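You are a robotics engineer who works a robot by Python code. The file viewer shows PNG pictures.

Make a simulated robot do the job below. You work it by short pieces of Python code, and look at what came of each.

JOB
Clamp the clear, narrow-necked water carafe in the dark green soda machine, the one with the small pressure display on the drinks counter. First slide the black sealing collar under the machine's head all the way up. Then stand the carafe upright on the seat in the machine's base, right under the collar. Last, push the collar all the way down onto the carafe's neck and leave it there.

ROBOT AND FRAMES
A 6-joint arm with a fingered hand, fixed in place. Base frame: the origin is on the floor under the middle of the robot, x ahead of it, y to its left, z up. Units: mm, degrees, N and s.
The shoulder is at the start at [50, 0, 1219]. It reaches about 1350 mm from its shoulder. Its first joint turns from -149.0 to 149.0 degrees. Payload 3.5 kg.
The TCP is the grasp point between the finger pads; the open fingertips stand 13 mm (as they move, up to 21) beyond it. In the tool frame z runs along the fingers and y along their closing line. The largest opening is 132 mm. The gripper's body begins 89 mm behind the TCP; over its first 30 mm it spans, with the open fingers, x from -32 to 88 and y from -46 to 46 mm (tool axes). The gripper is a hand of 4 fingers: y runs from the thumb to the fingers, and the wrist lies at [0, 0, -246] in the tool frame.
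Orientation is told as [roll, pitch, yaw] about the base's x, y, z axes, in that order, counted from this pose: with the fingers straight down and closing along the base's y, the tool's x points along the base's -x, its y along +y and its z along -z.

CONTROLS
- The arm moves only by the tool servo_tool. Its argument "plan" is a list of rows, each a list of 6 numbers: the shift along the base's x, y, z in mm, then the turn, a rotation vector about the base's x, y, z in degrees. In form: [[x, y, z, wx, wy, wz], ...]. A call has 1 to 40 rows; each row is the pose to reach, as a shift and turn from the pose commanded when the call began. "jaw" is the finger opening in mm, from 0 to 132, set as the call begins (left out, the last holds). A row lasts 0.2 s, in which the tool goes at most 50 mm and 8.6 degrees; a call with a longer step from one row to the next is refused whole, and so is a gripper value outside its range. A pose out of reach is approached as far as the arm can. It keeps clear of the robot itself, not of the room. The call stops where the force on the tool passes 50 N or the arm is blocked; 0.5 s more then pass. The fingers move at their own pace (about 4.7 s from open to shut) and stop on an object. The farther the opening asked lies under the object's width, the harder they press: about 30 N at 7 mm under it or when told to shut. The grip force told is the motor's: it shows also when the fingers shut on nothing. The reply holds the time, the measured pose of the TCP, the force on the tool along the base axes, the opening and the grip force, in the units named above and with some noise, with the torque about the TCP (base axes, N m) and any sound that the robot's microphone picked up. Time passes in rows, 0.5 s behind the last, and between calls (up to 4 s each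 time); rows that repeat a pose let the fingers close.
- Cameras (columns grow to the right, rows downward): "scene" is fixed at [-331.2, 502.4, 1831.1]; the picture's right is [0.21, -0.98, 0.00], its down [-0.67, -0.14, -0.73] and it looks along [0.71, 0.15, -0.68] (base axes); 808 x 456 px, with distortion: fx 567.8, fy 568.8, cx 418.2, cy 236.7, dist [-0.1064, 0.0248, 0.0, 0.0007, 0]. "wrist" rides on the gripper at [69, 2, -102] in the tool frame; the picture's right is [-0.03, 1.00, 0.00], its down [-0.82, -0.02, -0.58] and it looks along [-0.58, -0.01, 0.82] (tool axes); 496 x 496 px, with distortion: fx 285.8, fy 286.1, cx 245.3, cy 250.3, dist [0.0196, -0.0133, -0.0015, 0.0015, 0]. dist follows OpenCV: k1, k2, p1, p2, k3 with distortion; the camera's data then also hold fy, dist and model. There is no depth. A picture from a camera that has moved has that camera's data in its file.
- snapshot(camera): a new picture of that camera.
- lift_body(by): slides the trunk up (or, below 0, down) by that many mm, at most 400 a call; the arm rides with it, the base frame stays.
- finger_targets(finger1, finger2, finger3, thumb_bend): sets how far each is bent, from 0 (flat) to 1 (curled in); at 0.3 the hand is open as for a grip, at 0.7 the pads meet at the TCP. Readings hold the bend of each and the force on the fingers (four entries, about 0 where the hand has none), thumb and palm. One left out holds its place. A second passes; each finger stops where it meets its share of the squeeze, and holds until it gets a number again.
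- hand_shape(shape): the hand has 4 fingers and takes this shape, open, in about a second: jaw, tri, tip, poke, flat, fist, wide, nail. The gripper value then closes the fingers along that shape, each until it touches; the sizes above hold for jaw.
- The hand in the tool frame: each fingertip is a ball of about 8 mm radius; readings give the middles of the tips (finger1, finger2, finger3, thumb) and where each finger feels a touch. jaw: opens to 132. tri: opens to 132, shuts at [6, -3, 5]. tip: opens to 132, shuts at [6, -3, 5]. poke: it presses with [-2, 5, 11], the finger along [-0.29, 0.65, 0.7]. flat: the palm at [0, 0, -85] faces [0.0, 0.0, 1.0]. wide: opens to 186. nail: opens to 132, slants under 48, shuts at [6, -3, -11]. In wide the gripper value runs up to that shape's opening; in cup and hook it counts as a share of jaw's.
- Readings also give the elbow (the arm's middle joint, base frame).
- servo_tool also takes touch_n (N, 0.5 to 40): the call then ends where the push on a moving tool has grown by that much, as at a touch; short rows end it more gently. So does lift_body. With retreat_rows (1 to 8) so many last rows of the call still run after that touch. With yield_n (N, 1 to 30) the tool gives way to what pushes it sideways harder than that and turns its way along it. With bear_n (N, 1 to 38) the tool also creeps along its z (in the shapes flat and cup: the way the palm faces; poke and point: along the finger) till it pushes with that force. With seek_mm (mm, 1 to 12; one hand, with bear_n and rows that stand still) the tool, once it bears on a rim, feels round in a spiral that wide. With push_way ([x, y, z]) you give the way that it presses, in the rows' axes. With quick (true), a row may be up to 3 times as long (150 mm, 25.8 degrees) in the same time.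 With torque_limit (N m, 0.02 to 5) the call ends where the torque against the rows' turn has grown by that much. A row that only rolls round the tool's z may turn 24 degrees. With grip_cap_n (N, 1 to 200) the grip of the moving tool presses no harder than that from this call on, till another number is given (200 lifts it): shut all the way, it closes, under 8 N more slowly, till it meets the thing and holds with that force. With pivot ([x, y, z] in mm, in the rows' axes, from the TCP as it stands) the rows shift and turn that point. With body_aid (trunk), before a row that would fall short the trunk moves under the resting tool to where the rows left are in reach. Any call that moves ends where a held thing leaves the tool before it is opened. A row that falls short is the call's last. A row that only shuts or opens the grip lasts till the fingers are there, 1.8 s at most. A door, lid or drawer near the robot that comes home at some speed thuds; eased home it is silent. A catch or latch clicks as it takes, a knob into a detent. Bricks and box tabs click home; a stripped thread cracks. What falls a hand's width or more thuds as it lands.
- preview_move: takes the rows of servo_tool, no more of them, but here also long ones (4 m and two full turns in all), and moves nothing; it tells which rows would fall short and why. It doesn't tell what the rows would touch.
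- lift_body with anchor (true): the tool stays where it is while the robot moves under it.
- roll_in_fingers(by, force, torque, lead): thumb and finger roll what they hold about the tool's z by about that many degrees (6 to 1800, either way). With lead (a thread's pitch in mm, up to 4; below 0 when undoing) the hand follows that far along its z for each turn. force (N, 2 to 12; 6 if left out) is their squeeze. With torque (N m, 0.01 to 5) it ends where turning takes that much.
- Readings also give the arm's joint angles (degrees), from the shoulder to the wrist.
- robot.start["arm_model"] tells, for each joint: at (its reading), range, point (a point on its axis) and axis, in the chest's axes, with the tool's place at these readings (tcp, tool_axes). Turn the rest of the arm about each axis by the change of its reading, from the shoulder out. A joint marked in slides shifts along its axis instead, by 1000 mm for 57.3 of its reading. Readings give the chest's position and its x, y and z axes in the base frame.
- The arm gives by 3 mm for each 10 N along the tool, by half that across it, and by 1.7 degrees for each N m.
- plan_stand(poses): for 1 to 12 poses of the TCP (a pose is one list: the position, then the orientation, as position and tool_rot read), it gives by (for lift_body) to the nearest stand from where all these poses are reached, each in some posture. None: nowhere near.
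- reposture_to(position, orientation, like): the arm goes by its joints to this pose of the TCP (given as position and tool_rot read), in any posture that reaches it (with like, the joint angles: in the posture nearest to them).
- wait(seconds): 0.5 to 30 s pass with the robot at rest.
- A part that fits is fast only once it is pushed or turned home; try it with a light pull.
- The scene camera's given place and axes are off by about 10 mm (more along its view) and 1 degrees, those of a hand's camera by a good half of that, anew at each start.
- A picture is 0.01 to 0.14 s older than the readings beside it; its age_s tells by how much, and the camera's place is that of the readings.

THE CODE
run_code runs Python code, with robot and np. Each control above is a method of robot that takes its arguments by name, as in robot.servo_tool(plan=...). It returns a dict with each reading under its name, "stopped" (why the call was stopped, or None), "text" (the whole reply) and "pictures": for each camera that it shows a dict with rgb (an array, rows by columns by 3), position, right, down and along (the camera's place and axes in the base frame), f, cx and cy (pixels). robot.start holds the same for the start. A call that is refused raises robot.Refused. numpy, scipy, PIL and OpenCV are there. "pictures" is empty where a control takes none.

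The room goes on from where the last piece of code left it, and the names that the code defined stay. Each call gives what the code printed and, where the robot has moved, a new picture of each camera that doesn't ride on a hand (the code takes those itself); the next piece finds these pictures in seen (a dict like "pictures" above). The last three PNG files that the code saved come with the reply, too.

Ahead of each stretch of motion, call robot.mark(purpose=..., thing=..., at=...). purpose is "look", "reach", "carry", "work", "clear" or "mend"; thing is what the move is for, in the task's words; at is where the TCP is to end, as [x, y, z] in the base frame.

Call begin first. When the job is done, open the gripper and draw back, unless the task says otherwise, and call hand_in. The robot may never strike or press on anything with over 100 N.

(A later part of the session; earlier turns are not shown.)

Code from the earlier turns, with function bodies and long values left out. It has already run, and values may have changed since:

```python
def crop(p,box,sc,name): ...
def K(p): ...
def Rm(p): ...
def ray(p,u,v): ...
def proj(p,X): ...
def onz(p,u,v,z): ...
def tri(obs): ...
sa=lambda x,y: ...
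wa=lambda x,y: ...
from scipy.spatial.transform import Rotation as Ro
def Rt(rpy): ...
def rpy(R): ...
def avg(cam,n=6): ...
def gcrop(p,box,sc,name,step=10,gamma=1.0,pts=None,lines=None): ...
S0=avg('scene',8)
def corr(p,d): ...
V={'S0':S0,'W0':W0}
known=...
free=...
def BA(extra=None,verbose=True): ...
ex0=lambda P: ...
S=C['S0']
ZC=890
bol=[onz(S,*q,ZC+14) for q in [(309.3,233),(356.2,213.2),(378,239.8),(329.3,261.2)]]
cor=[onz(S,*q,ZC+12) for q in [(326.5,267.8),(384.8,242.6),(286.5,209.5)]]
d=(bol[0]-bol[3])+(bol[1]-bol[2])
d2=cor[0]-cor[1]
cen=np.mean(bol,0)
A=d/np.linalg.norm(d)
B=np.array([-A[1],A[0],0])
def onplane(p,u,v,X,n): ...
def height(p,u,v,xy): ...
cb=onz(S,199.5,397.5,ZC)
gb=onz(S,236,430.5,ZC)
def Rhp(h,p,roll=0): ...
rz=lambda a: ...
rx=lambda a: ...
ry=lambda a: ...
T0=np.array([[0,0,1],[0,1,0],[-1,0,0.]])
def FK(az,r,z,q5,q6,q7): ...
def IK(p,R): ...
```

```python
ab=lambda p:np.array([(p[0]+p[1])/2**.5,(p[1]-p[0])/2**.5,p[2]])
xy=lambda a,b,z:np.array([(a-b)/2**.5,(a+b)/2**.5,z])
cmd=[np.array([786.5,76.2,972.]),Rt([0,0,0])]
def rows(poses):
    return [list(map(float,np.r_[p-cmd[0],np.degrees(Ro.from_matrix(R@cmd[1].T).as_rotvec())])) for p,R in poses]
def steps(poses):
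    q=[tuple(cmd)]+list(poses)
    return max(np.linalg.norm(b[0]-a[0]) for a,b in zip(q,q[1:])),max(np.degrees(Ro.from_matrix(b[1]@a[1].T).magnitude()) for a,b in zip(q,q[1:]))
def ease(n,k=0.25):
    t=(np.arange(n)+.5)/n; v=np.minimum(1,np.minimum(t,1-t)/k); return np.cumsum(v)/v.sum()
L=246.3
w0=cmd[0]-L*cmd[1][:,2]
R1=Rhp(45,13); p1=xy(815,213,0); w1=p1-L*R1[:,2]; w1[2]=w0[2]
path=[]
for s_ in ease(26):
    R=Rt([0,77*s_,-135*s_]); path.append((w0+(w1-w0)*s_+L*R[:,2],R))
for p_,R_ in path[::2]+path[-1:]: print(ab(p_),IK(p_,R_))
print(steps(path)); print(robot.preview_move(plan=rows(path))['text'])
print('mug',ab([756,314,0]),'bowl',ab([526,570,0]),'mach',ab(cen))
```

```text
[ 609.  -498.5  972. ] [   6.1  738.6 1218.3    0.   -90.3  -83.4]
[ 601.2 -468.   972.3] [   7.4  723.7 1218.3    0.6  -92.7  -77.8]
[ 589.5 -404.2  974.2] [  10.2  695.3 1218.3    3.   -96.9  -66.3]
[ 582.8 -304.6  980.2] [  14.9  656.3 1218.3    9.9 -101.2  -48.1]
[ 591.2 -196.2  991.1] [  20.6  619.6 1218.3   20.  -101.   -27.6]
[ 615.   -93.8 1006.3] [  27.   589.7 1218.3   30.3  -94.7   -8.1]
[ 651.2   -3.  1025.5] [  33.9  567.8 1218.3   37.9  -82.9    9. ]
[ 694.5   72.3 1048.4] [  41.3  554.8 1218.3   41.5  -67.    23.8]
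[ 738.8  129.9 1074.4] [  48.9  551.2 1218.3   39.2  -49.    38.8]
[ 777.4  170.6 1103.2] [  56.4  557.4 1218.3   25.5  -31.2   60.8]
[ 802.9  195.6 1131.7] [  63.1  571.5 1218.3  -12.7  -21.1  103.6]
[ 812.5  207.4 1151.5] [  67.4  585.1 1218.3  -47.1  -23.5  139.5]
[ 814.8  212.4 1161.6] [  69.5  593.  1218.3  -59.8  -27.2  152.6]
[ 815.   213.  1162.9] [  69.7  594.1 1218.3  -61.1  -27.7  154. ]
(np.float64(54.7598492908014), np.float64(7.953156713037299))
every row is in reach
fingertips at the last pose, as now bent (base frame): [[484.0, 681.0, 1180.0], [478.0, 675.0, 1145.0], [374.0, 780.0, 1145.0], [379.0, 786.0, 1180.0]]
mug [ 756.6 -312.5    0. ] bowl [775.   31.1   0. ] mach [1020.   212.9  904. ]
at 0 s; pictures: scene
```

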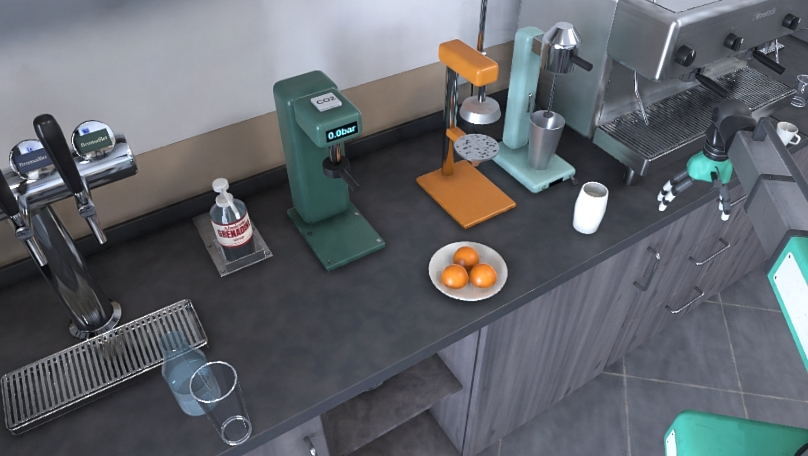

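```python
last=None
def show(r):
    global last; last=r
    print({k:r.get(k) for k in ('stopped','position','tool_rot','wrist_force','ft_torque','opening','grasp_force','finger forces','joint angles','chest position')})
    ex=[l for l in r['text'].split('\n') if l.split(':')[0] not in ('position','tool_rot','wrist_force','ft_torque','opening','grasp_force','finger forces','joint angles','chest position','chest axes','elbow')]
    print(ex); print('ab',ab(r['position']))
def go(poses,**kw):
    r=robot.servo_tool(plan=rows(poses),**kw); show(r)
    if r['stopped'] is None: cmd[0],cmd[1]=poses[-1][0].copy(),poses[-1][1].copy()
    else: cmd[0],cmd[1]=np.array(r['position'],float),Rt(r['tool_rot'])
    print('cmd',cmd[0],rpy(cmd[1]))
    return r
path=[]
for s_ in ease(30):
    R=Rt([0,77*s_,-135*s_]); path.append((w0+(w1-w0)*s_+L*R[:,2],R))
print(steps(path))
robot.mark(purpose='reach',thing='black sealing collar',at=[float(v) for v in path[-1][0]])
r=go(path,jaw=100)
W1=avg('wrist');S1=avg('scene');r1=r
gcrop(W1,(0,0,496,496),2,'a.png',50)
```

```text
(np.float64(47.486997078517454), np.float64(6.896369239943724))
{'stopped': None, 'position': [425.0, 726.1, 1162.6], 'tool_rot': [-1.1, 76.9, -135.9], 'wrist_force': [0.3, -0.3, 0.1], 'ft_torque': [-0.02, -0.01, 0.0], 'opening': 97.7, 'grasp_force': 0.1, 'finger forces': [0.0, 0.0, 0.1, 0.0, 0.1, 0.0], 'joint angles': [-69.7, 0.0, 3.2, 3.3, -60.7, -27.5, 153.8], 'chest position': [0.5, -0.9, 1218.4]}
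['time_s: 6.3', 'shape: jaw', 'bend: [0.4, 0.4, 0.4, 0.41]', 'fingertips: [[17.9, 59.0, 4.8], [-17.5, 57.5, 5.5], [-18.7, -58.0, 5.2], [18.3, -58.2, 5.0]]', "joints allow a turn about the tool's z of: [10.0, -320.0]", 'trunk travel left (down, up): [-884.0, 86.0]']
ab [ 814.   212.9 1162.6]
cmd [ 425.7  726.9 1162.9] [   0.   77. -135.]
at 6 s; pictures: scene, a.png
```

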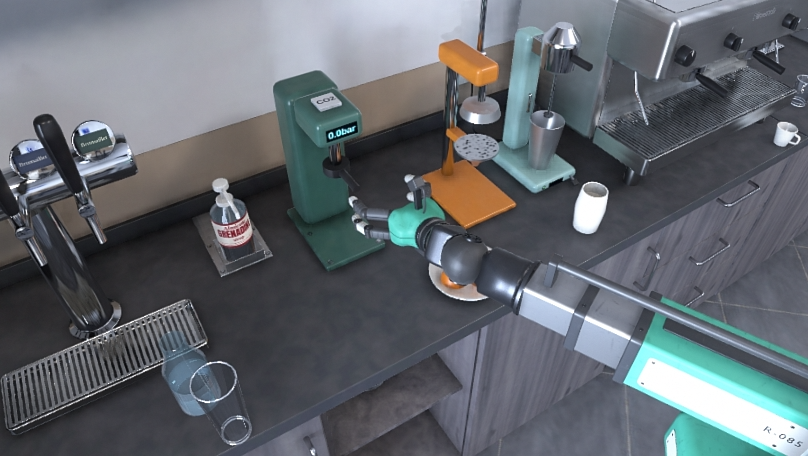

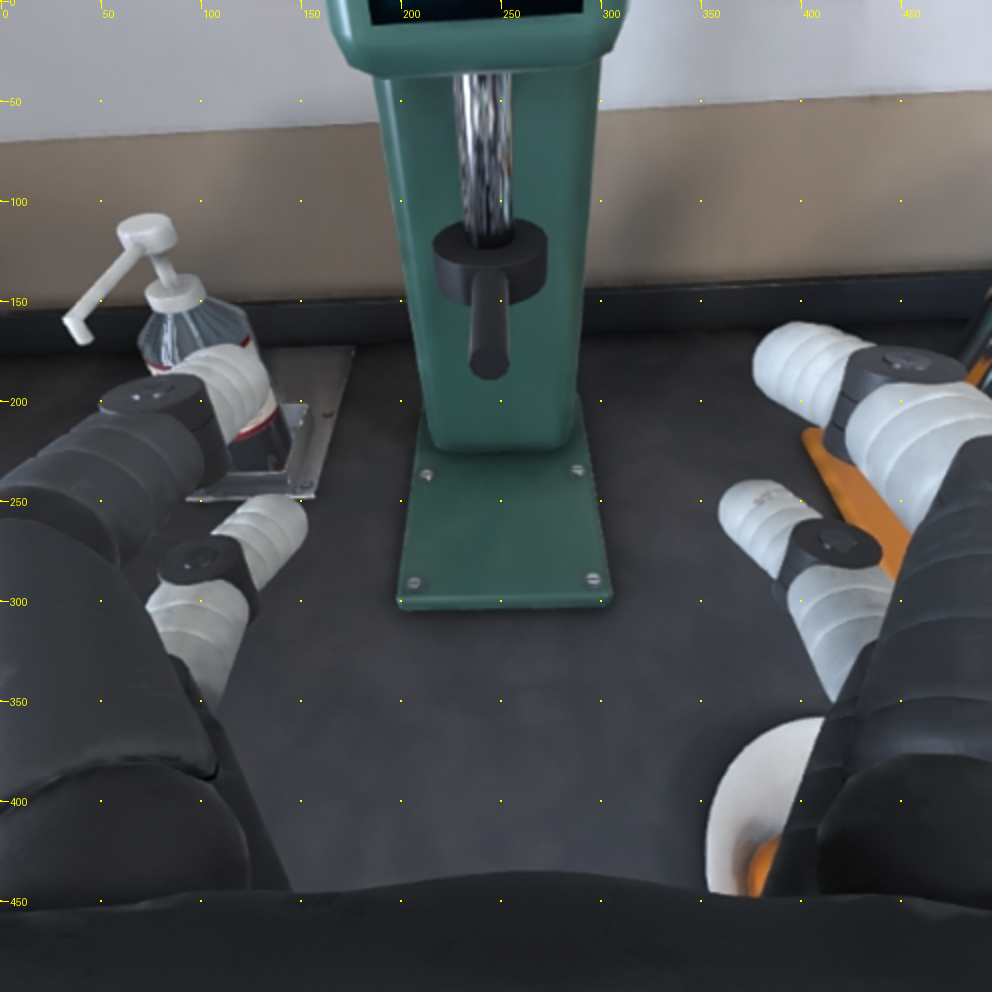

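```python
gcrop(W1,(160,0,330,200),6,'a.png',10,gamma=.7)
gcrop(W1,(130,160,320,320),6,'b.png',10,gamma=.7)
gcrop(S1,(310,140,440,250),8,'c.png',10,gamma=.7)
```

```text
at 6 s; pictures: a.png, b.png, c.png
```

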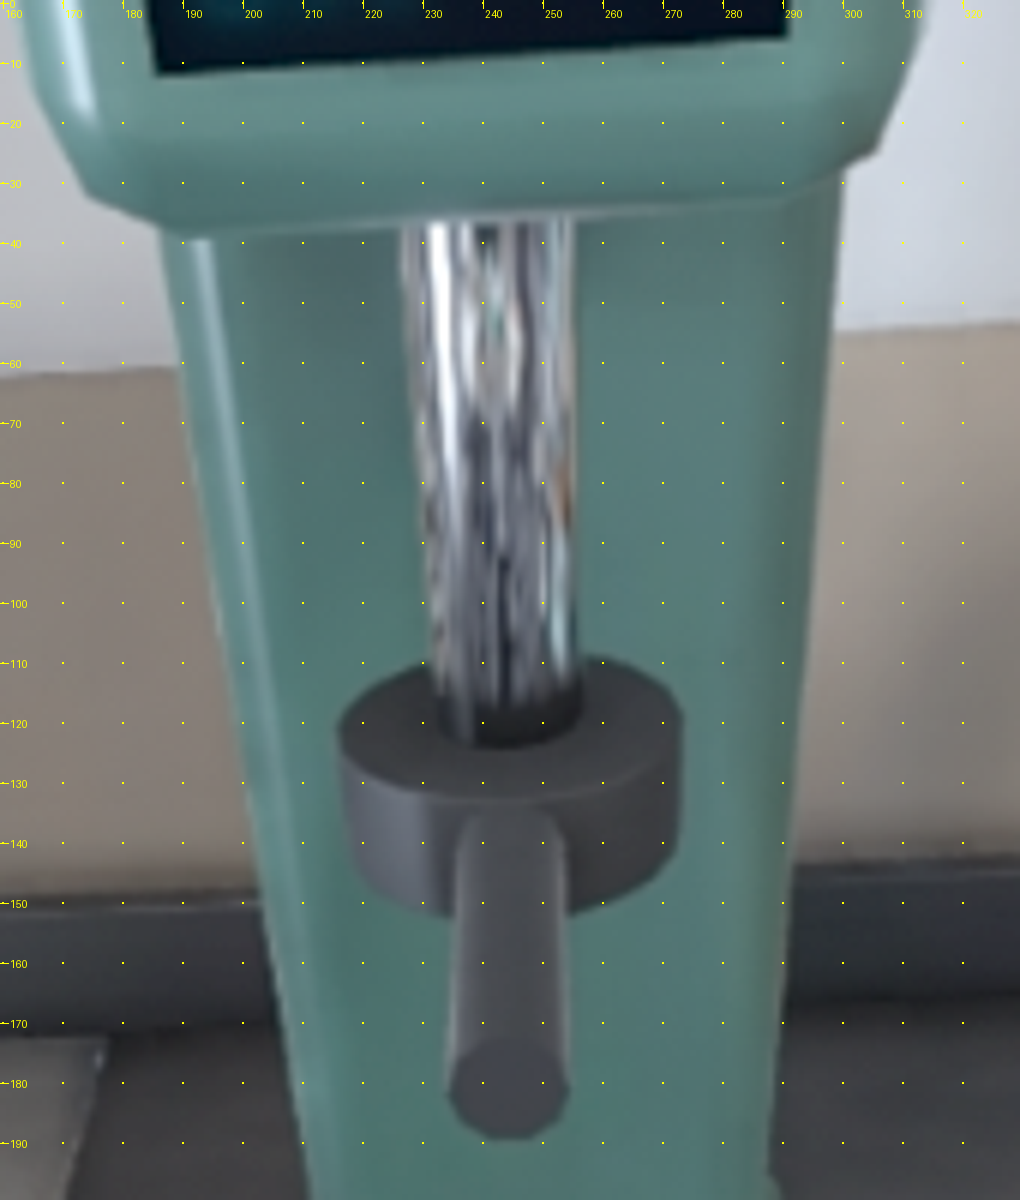

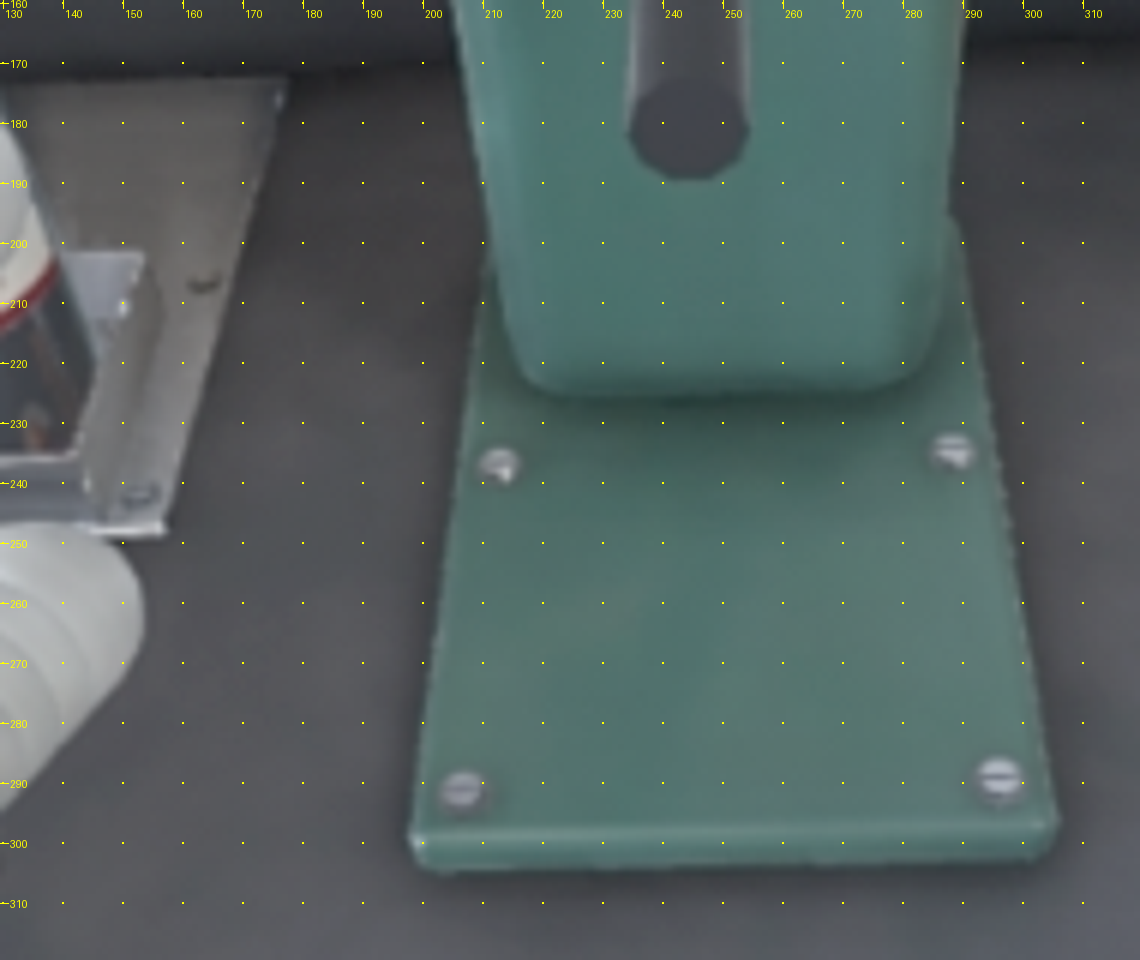

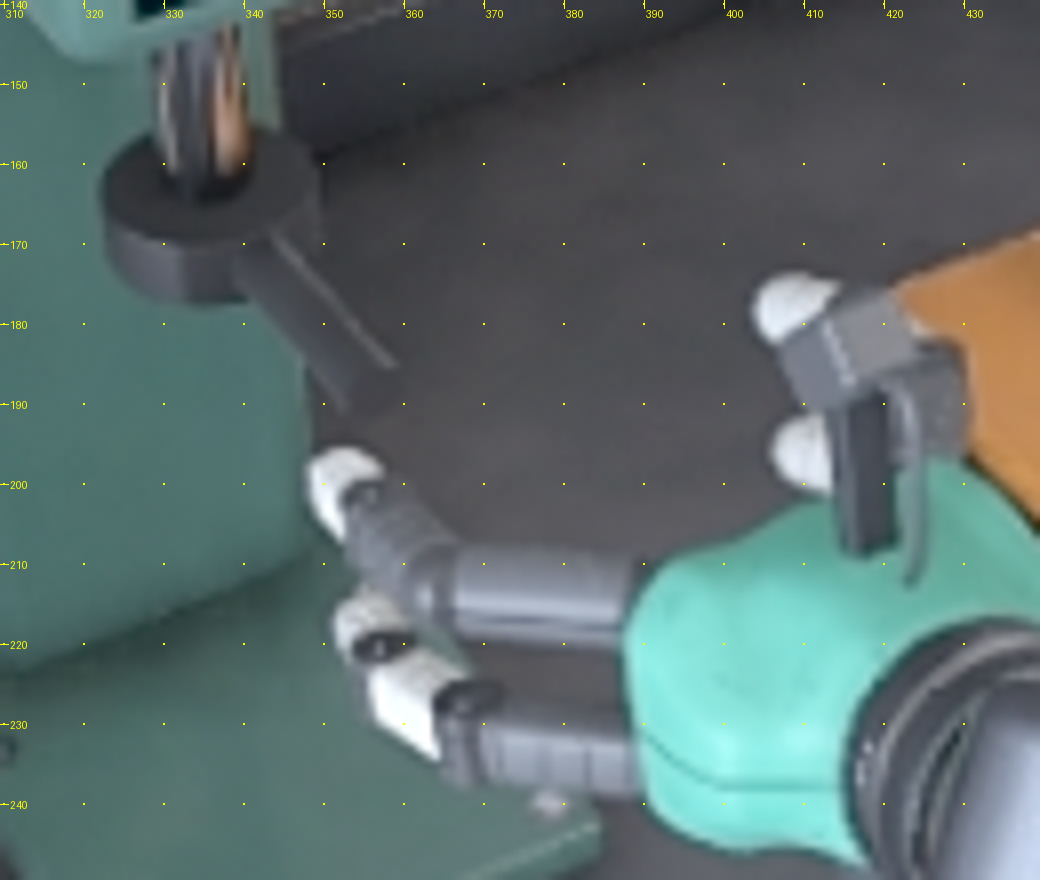

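```python
V['W1']=W1
def tipsw(r): return np.array(r['position'])+np.array(r['fingertips'])@Rt(r['tool_rot']).T
t1=tipsw(r1)
for X,s_,w_ in zip(t1,[(408.2,178.3),(410.4,195.7),(355.8,217.8),(352.6,199.8)],[(398.5,181),(377,255),(137,262),(114,192)]):
    known+= [('S0',X,s_,.7),('W1',X,w_,3.)]
free.update({'b1':[('S0',(309.4,233.2)),('W1',(212.8,237.2))],'b2':[('S0',(356.3,213.5)),('W1',(288.2,234.8))],
'b3':[('S0',(378.1,240.1)),('W1',(296,289.3))],'b4':[('S0',(329.3,261.2)),('W1',(206.5,291.2))],
'd1':[('S0',(326.3,142.2)),('W1',(185.5,12.2))],'d2':[('S0',(357.2,132.2)),('W1',(290.8,5.8))],
'ctop':[('S0',(335.3,162)),('W1',(244.5,119.5))],'hend':[('S0',(355.8,189)),('W1',(244.2,180.7))]})
ex1=lambda P:ex0(P)+[2*(P['b1'][2]-P[k][2]) for k in('b2','b3','b4')]+[2*(P['d1'][2]-P['d2'][2])]
x,C,P=BA(ex1)
for n in ('b1','b2','b3','b4','d1','d2','ctop','hend'):print(n,ab(P[n]))
S=C['S0'];W=C['W1'];An=xy(1,0,0)
print('handle',ab(onplane(W,234,181,P['hend'],An)),ab(onplane(W,254.4,181,P['hend'],An)))
print('collar',ab(onz(W,215.8,121,P['ctop'][2])),ab(onz(W,273.3,119,P['ctop'][2])),ab(onz(W,244,132.7,P['ctop'][2])))
print('col bottom',ab(onplane(W,232,152.3,P['ctop']-An*28,An)),'head bottom',ab(onplane(W,240,36.3,P['d1']+An*3,An)))
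```

```text
[ 3.5   6.96  5.9  -0.78  0.03 -0.45 -2.88  7.24  0.03  0.44 -0.58  0.47] 14.720552683146684
k S0 [-0.2  0.1]
k W0 [-5.   0.5]
k S0 [0.2 0.3]
k W0 [-3.4 -1. ]
k S0 [0.3 0.5]
k W0 [-1.2 -2.9]
k S0 [0.2 0.2]
k W0 [-1.4 -0.8]
k S0 [0.7 0.1]
k W1 [6.2 3.2]
k S0 [-0.1 -0.3]
k W1 [2.5 0.4]
k S0 [0.1 0.1]
k W1 [1.1 2.3]
k S0 [-0.4  0.1]
k W1 [0.7 1. ]
h1 [844.1 121.1 766.8] [-0.4 -0.6] [-0.4 -0.2]
h2 [844.1 120.9 626. ] [-0.1 -0. ] [ 0.1 -0. ]
h3 [1044.2  -78.2  572.3] [-0.2 -0. ] [-0.  0.]
h4 [1156.3 -191.1  572.3] [-0. -0.] [-0. -0.]
h5 [1044.2  -78.1  331.7] [0.1 0.1] [-0. -0.]
f1 [1419.7 -447.5    0. ] [0.  0.3] [0.1 0.2]
f2 [966.7 -19.3  -0. ] [0.4 0.2] [0.4 0.1]
f3 [ 977.2 -459.7   -0.1] [-0.2 -0.5] [-0.3 -0.4]
b1 [549.2 947.7 916.6] [ 0.  -0.2] [-0.1  0.1]
b2 [637.6 860.7 916.6] [0.  0.4] [ 0.1 -0.2]
b3 [561.6 785.  916.6] [0.1 0.1] [-0.  -0.1]
b4 [473.6 873.1 916.6] [-0.1 -0.1] [0.  0.1]
d1 [ 497.3  855.3 1216.7] [-0.1  0.3] [ 0.  -0.2]
d2 [ 543.2  809.  1216.8] [-0.1 -0. ] [0.  0.1]
ctop [ 553.7  865.  1129.3] [-0.1  0.2] [ 0.1 -0.1]
hend [ 489.7  801.7 1121.8] [-0.  -0.5] [-0.1  0.2]
b1 [1058.4  281.8  916.6]
b2 [1059.4  157.7  916.6]
b3 [952.2 158.  916.6]
b4 [952.3 282.5 916.6]
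d1 [ 956.5  253.1 1216.7]
d2 [ 956.2  188.  1216.8]
ctop [1003.2  220.1 1129.3]
hend [ 913.2  220.6 1121.8]
handle [ 913.2  228.4 1122. ] [ 913.2  212.8 1121.4]
collar [1002.4  247.7 1129.3] [1001.3  192.8 1129.3] [ 976.2  220.6 1129.3]
col bottom [ 975.2  232.6 1111.5] head bottom [ 959.5  220.  1202.3]
at 6 s; pictures: none, as the robot has not moved
```

```python
def lift(by,**kw):
    z0=last['chest position'][2]
    r=robot.lift_body(by=float(by),**kw); show(r)
    cmd[0]=cmd[0]+[0,0,by if r['stopped'] is None else r['chest position'][2]-z0]; print('cmd',cmd[0])
    return r
fl=lambda p:[round(float(v),1) for v in p]
robot.mark(purpose='reach',thing='black sealing collar',at=fl(xy(929,220.5,1122)))
r2=lift(-40.5)
W2=avg('wrist'); V['W2']=W2
Wc=corr(W2,x[6:12])
pp=proj(Wc,[P[n] for n in ('b1','b2','b3','b4','ctop','hend')]);print(pp)
gcrop(W2,(180,40,320,160),8,'a.png',10,gamma=.7,pts=pp)
gcrop(W2,(180,190,320,310),8,'b.png',10,gamma=.7,pts=pp)
```

```text
{'stopped': None, 'position': [424.2, 726.7, 1122.8], 'tool_rot': [-0.9, 76.9, -135.6], 'wrist_force': [-0.1, -0.4, 0.3], 'ft_torque': [0.04, 0.0, 0.01], 'opening': 97.7, 'grasp_force': 0.1, 'finger forces': [0.0, 0.0, 0.0, 0.0, 0.0, 0.0], 'joint angles': [-69.7, 0.0, 3.2, 3.3, -60.7, -27.5, 153.7], 'chest position': [-0.4, 0.5, 1177.7]}
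['time_s: 7.2', 'shape: jaw', 'bend: [0.4, 0.4, 0.4, 0.41]', 'fingertips: [[17.9, 59.0, 4.8], [-17.5, 57.5, 5.5], [-18.7, -58.0, 5.2], [18.3, -58.2, 5.0]]', 'trunk travel left (down, up): [-843.0, 127.0]']
ab [ 813.8  213.9 1122.8]
cmd [ 425.7  726.9 1122.4]
[[209.7 217.7]
 [290.6 214.7]
 [299.3 270.2]
 [202.4 272.6]
 [243.1  68.7]
 [242.1 126.3]]
at 7 s; pictures: scene, a.png, b.png
```

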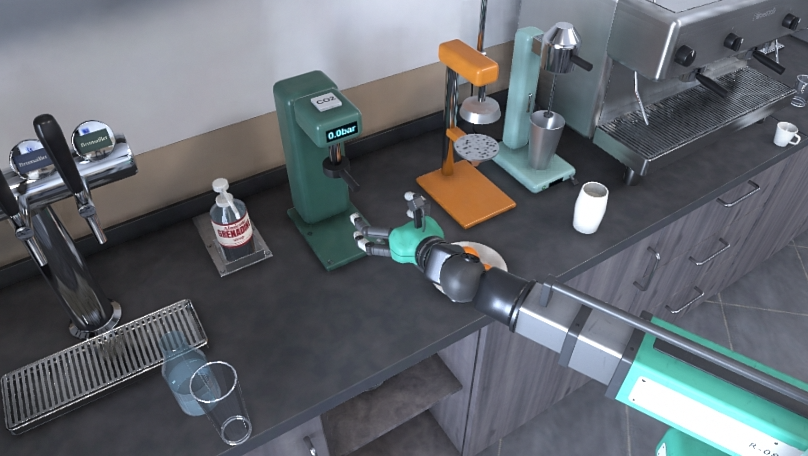

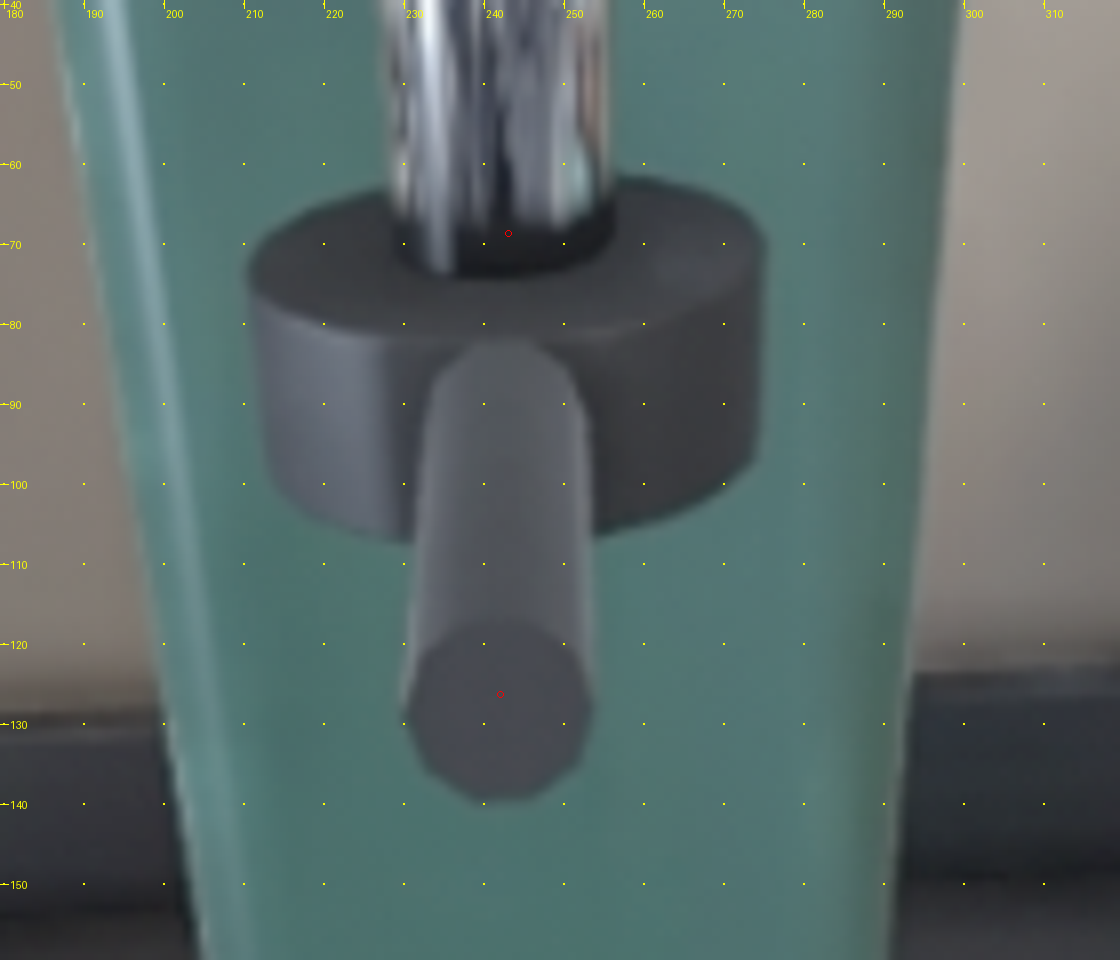

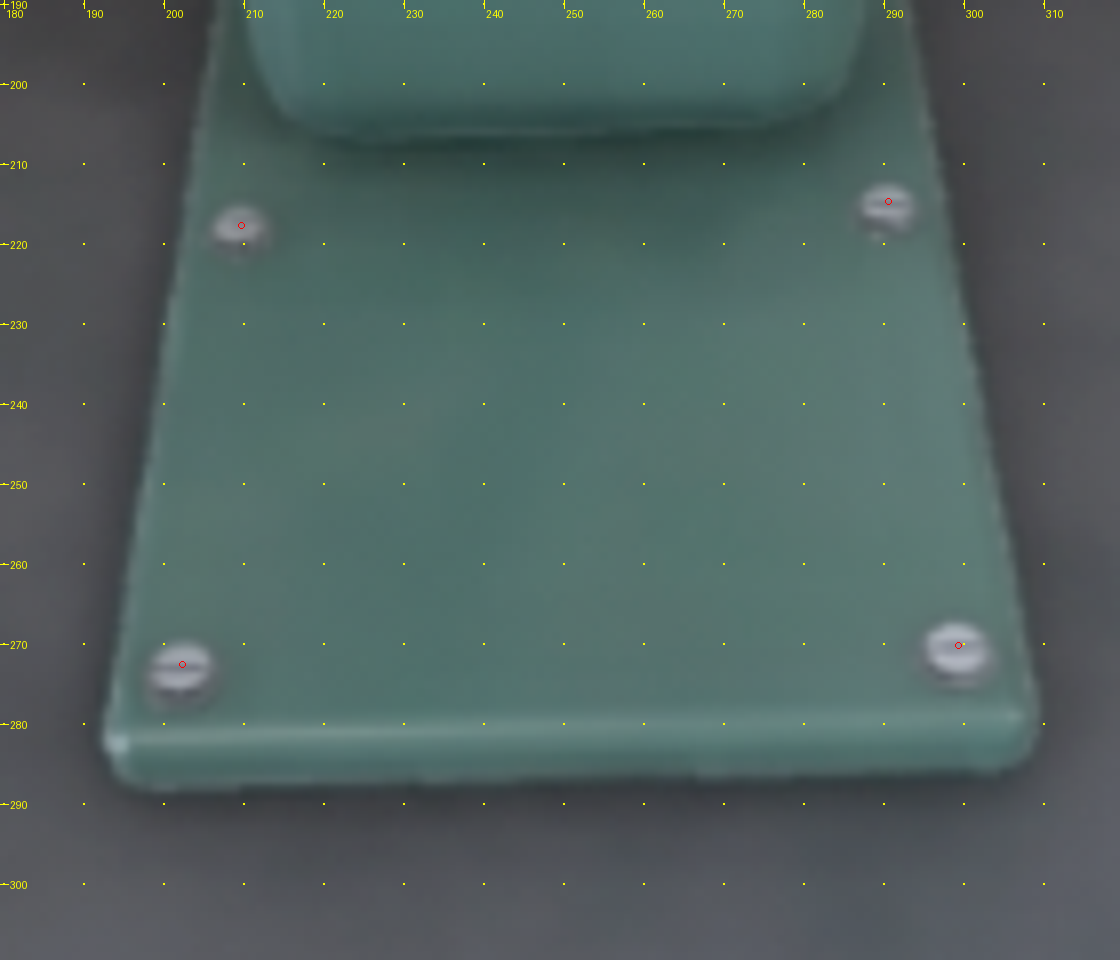

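```python
def line(p,n,R=None,k=.35):
    p0,Ra=cmd[0].copy(),cmd[1].copy(); R=Ra if R is None else R
    rv=Ro.from_matrix(R@Ra.T).as_rotvec()
    return [(p0+(p-p0)*s,Ro.from_rotvec(rv*s).as_matrix()@Ra) for s in ease(n,k)]
r3=go(line(xy(930,220.3,cmd[0][2]),10),jaw=26)
W3=avg('wrist');S3=avg('scene'); V['W3']=W3
Wc=corr(W3,x[6:12])
pp=proj(Wc,[P[n] for n in ('b1','b2','b3','b4','ctop','hend')]+list(tipsw(r3)));print(pp)
gcrop(W3,(120,30,380,310),4,'a.png',20,gamma=.7,pts=pp)
gcrop(S3,(300,130,430,240),8,'b.png',10,gamma=.7,pts=proj(S,tipsw(r3)))
```

```text
{'stopped': None, 'position': [499.9, 814.5, 1123.6], 'tool_rot': [-1.0, 77.0, -135.7], 'wrist_force': [0.0, 0.6, -0.3], 'ft_torque': [-0.01, 0.01, 0.01], 'opening': 26.0, 'grasp_force': 0.2, 'finger forces': [0.0, 0.0, 0.0, 0.0, 0.0, 0.1], 'joint angles': [-66.3, 0.0, 6.3, 6.4, -57.1, -24.5, 149.8], 'chest position': [0.8, -0.2, 1178.9]}
['time_s: 9.7', 'shape: jaw', 'bend: [0.62, 0.62, 0.62, 0.62]', 'fingertips: [[18.0, 20.7, 5.0], [-17.9, 20.1, 5.4], [-17.9, -21.2, 5.3], [18.7, -20.0, 5.5]]', "joints allow a turn about the tool's z of: [20.0, -320.0]", 'trunk travel left (down, up): [-843.0, 127.0]']
ab [ 929.4  222.5 1123.6]
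cmd [ 501.8  813.4 1122.4] [   0.   77. -135.]
[[207.7 279.1]
 [305.5 276. ]
 [320.6 361.3]
 [198.  363.1]
 [253.4 135.9]
 [256.9 262.8]
 [301.3 184.7]
 [294.3 256.1]
 [208.3 258.7]
 [201.1 186.3]]
at 10 s; pictures: scene, a.png, b.png
```

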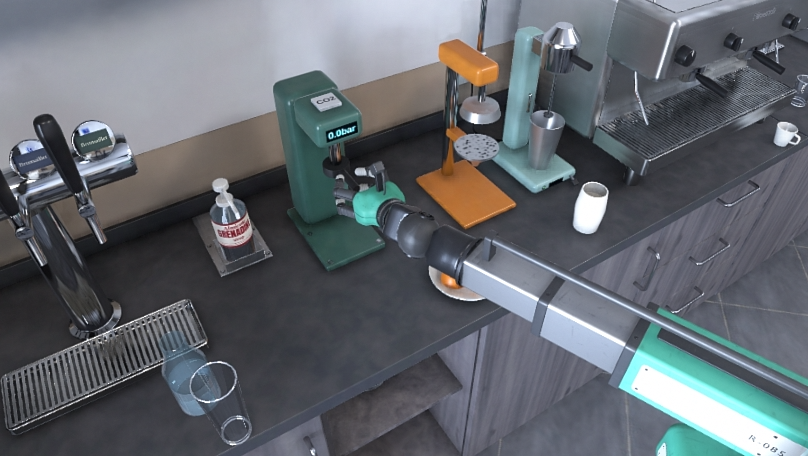

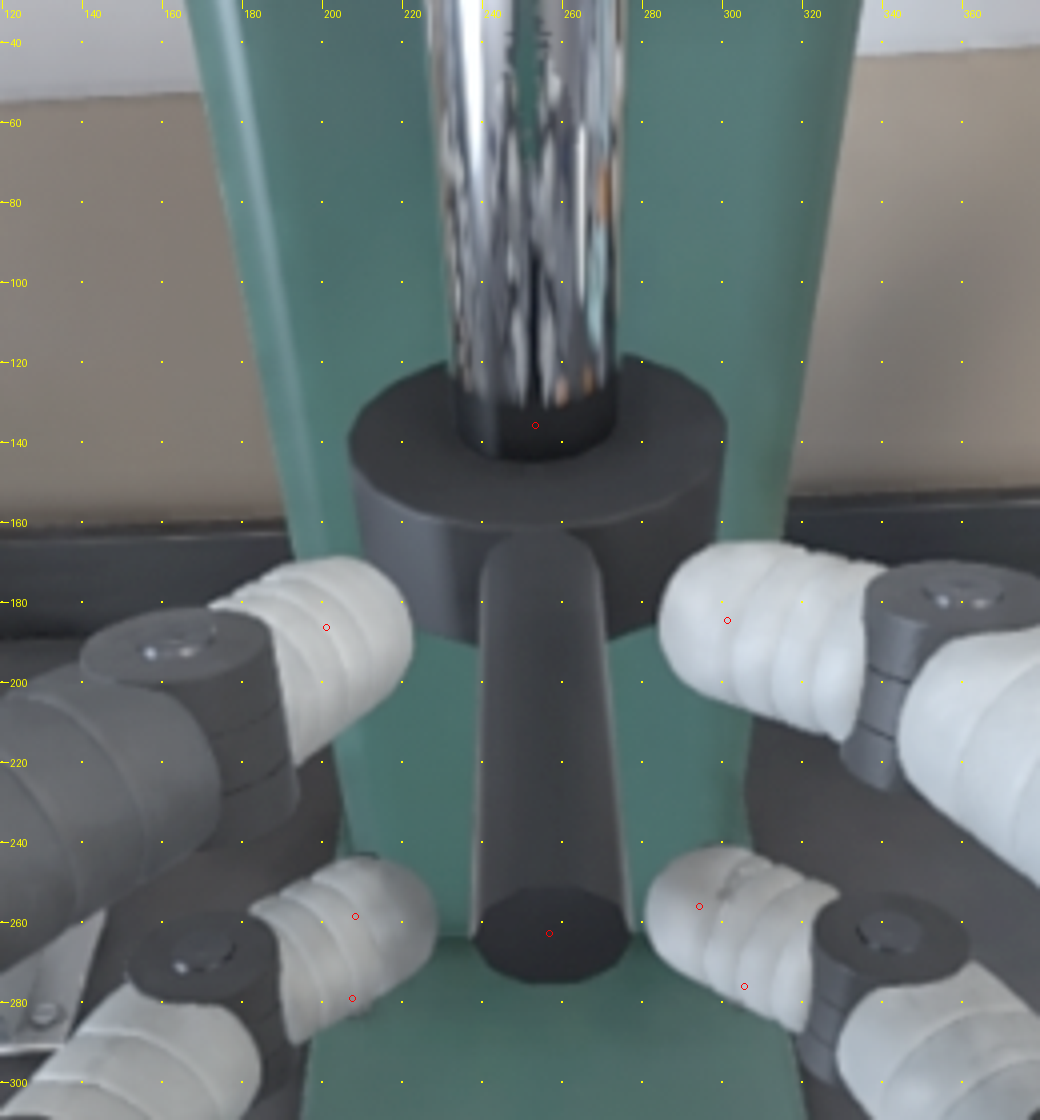

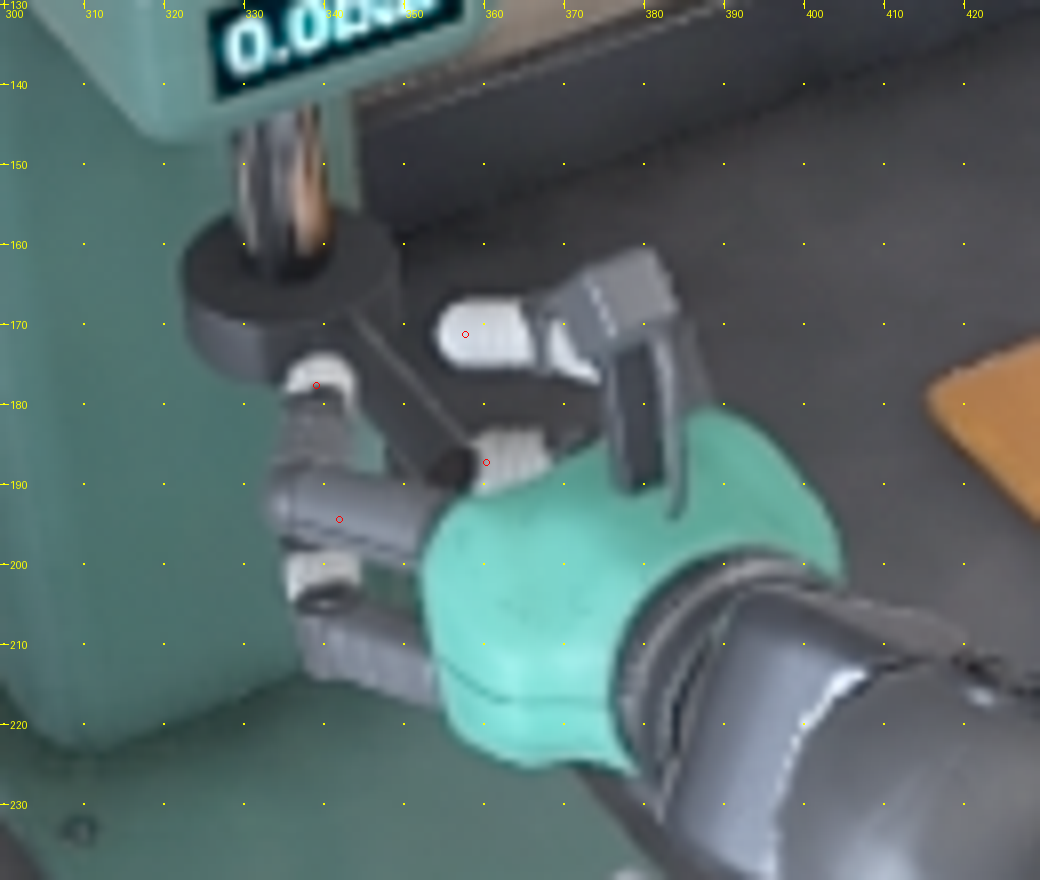

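```python
p_=xy(930,219.3,cmd[0][2])
r=go([(p_,cmd[1].copy())]*3,jaw=0)
robot.mark(purpose='work',thing='black sealing collar',at=fl(xy(930,220,1195)))
r4=lift(78,touch_n=15)
W4=avg('wrist');S4=avg('scene')
gcrop(W4,(0,0,496,496),2,'a.png',50,gamma=.7)
gcrop(S4,(290,100,420,210),8,'b.png',10,gamma=.7)
```

```text
{'stopped': None, 'position': [502.3, 812.2, 1122.7], 'tool_rot': [-1.0, 76.9, -135.7], 'wrist_force': [-0.4, -0.7, -0.1], 'ft_torque': [0.05, -0.01, -0.02], 'opening': 0.0, 'grasp_force': 2.8, 'finger forces': [0.0, 0.0, 0.1, 0.0, 0.0, 0.0], 'joint angles': [-66.2, 0.0, 6.3, 6.4, -56.8, -24.5, 149.5], 'chest position': [0.8, -0.2, 1178.9]}
['time_s: 11.8', 'mean force: [-0.16, 0.01, 0.14]', 'shape: jaw', 'bend: [0.71, 0.71, 0.71, 0.71]', 'fingertips: [[17.1, 6.0, 4.5], [-18.7, 5.9, 6.2], [-17.9, -6.0, 5.5], [18.1, -6.2, 4.7]]', "joints allow a turn about the tool's z of: [20.0, -320.0]", 'trunk travel left (down, up): [-843.0, 127.0]']
ab [ 929.5  219.1 1122.7]
cmd [ 502.5  812.7 1122.4] [   0.   77. -135.]
{'stopped': 'the force on the tool changed by as much as was asked; the commanded pose is now the measured one', 'position': [503.9, 814.4, 1154.4], 'tool_rot': [0.0, 76.8, -135.2], 'wrist_force': [-1.8, -1.4, -7.8], 'ft_torque': [0.0, 0.01, 0.01], 'opening': 0.0, 'grasp_force': 3.0, 'finger forces': [0.0, 4.9, 5.7, 0.0, 0.0, 0.1], 'joint angles': [-66.3, 0.0, 6.3, 6.4, -57.1, -24.9, 149.6], 'chest position': [2.0, 1.1, 1210.2]}
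['time_s: 14.8', 'shape: jaw', 'bend: [0.71, 0.7, 0.7, 0.71]', 'fingertips: [[17.1, 6.0, 4.5], [-17.7, 6.8, 5.5], [-18.6, -7.3, 4.8], [18.1, -6.2, 4.7]]', 'touch: [-, [-13.1, 3.5, 4.0], [-13.7, -2.3, 3.9], -]', 'trunk travel left (down, up): [-877.0, 93.0]', 'stopped: the force on the tool changed by as much as was asked; the commanded pose is now the measured one']
ab [ 932.2  219.6 1154.4]
cmd [ 502.5  812.7 1153.7]
at 15 s; pictures: scene, a.png, b.png
```

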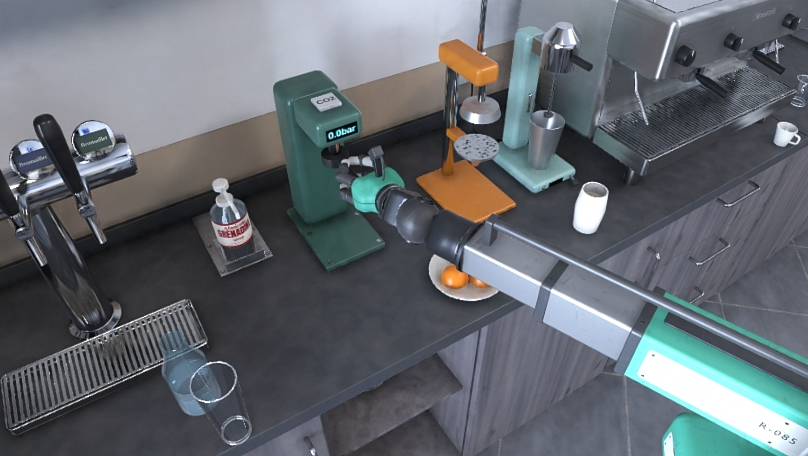

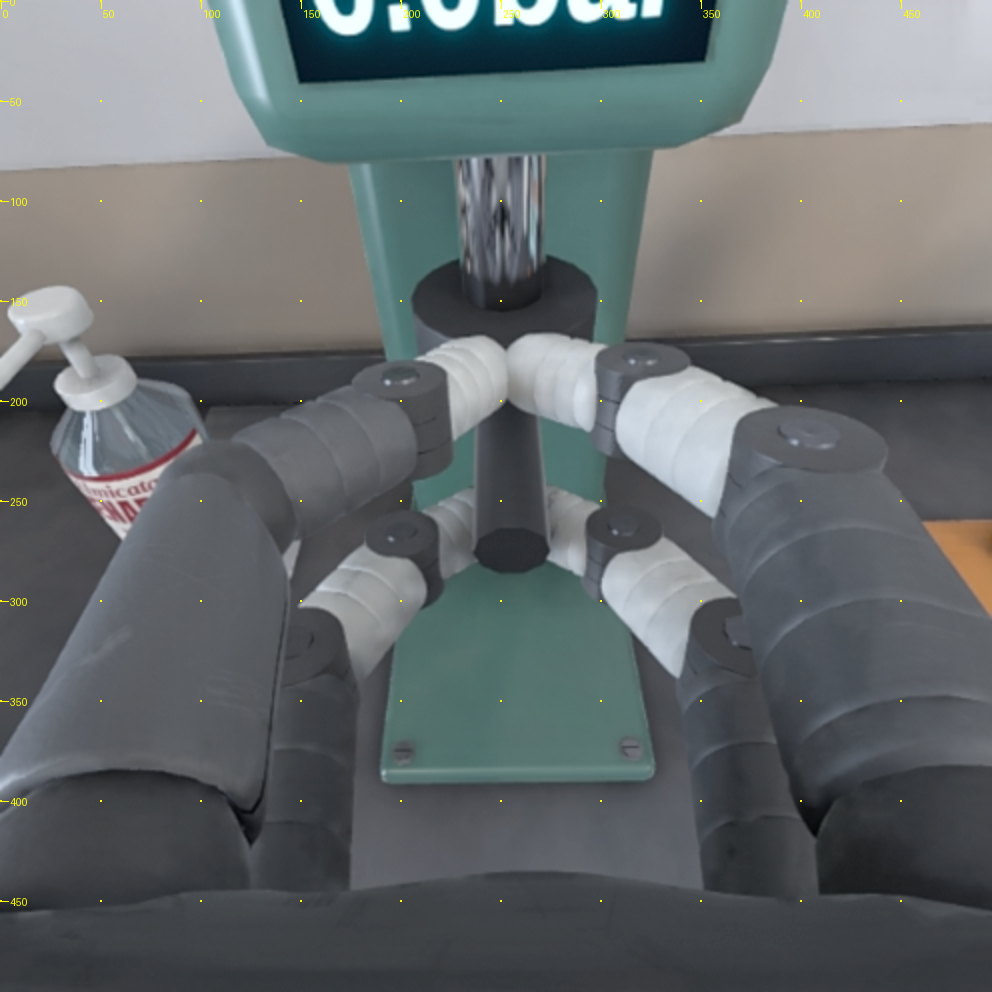

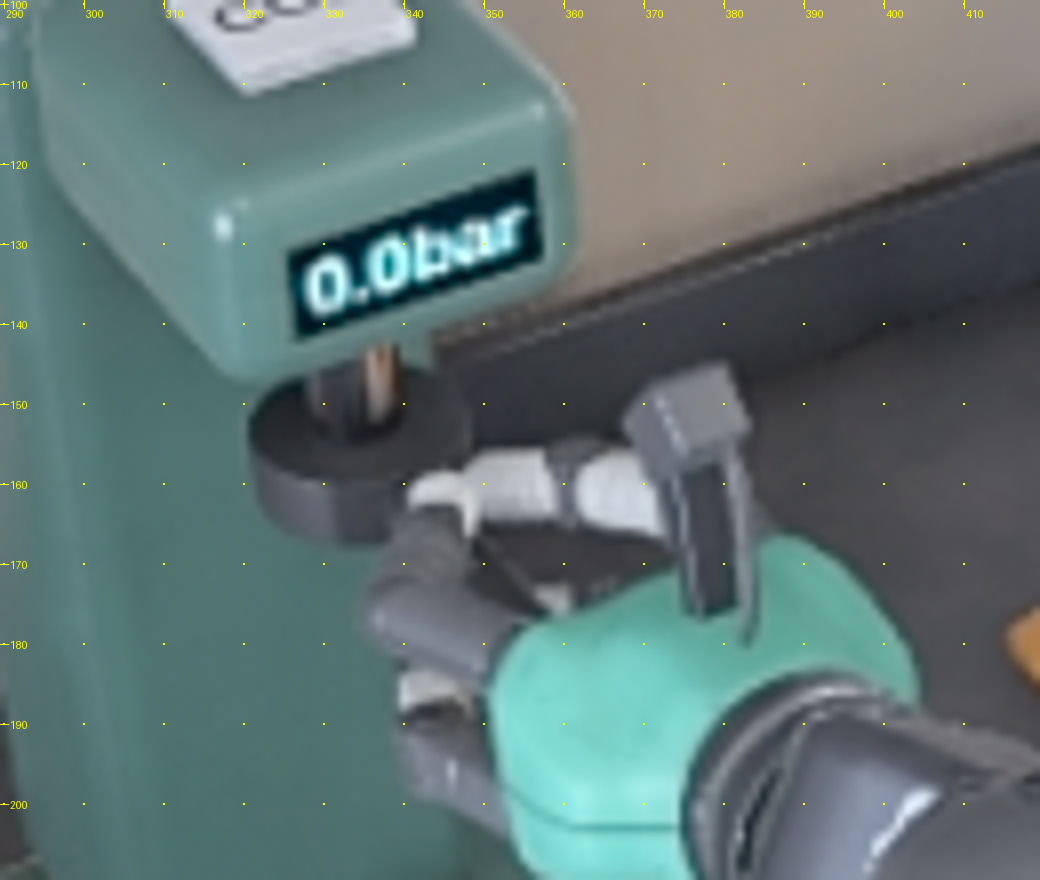

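```python
cmd[0],cmd[1]=np.array(r4['position']),Rt(r4['tool_rot'])
print(height(S,334.3,152.3,P['ctop']))
robot.mark(purpose='work',thing='black sealing collar',at=fl(cmd[0]+[0,0,5]))
r5=lift(12,touch_n=15)
W5=avg('wrist');S5=avg('scene')
gcrop(W5,(0,0,496,496),2,'a.png',50,gamma=.7)
gcrop(S5,(290,100,420,210),8,'b.png',10,gamma=.7)
```

```text
[ 553.8  864.7 1153.8]
{'stopped': 'the force on the tool changed by as much as was asked; the commanded pose is now the measured one', 'position': [502.3, 814.0, 1155.7], 'tool_rot': [-0.1, 76.6, -135.1], 'wrist_force': [-0.8, -0.9, -15.3], 'ft_torque': [-0.04, 0.03, -0.02], 'opening': 0.0, 'grasp_force': 3.2, 'finger forces': [0.1, 8.1, 9.5, 0.1, 0.0, 0.1], 'joint angles': [-66.3, 0.0, 6.3, 6.4, -57.1, -25.0, 149.6], 'chest position': [0.6, 1.0, 1212.7]}
['time_s: 15.9', 'shape: jaw', 'bend: [0.71, 0.7, 0.7, 0.71]', 'fingertips: [[17.1, 6.0, 4.5], [-17.7, 7.1, 5.6], [-17.4, -7.3, 6.5], [18.1, -6.2, 4.7]]', 'touch: [-, [-14.3, 3.8, 4.9], [-13.2, -4.3, 4.6], -]', 'trunk travel left (down, up): [-878.0, 92.0]', 'stopped: the force on the tool changed by as much as was asked; the commanded pose is now the measured one']
ab [ 930.8  220.4 1155.7]
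cmd [ 503.9  814.4 1156.9]
at 16 s; pictures: scene, a.png, b.png
```

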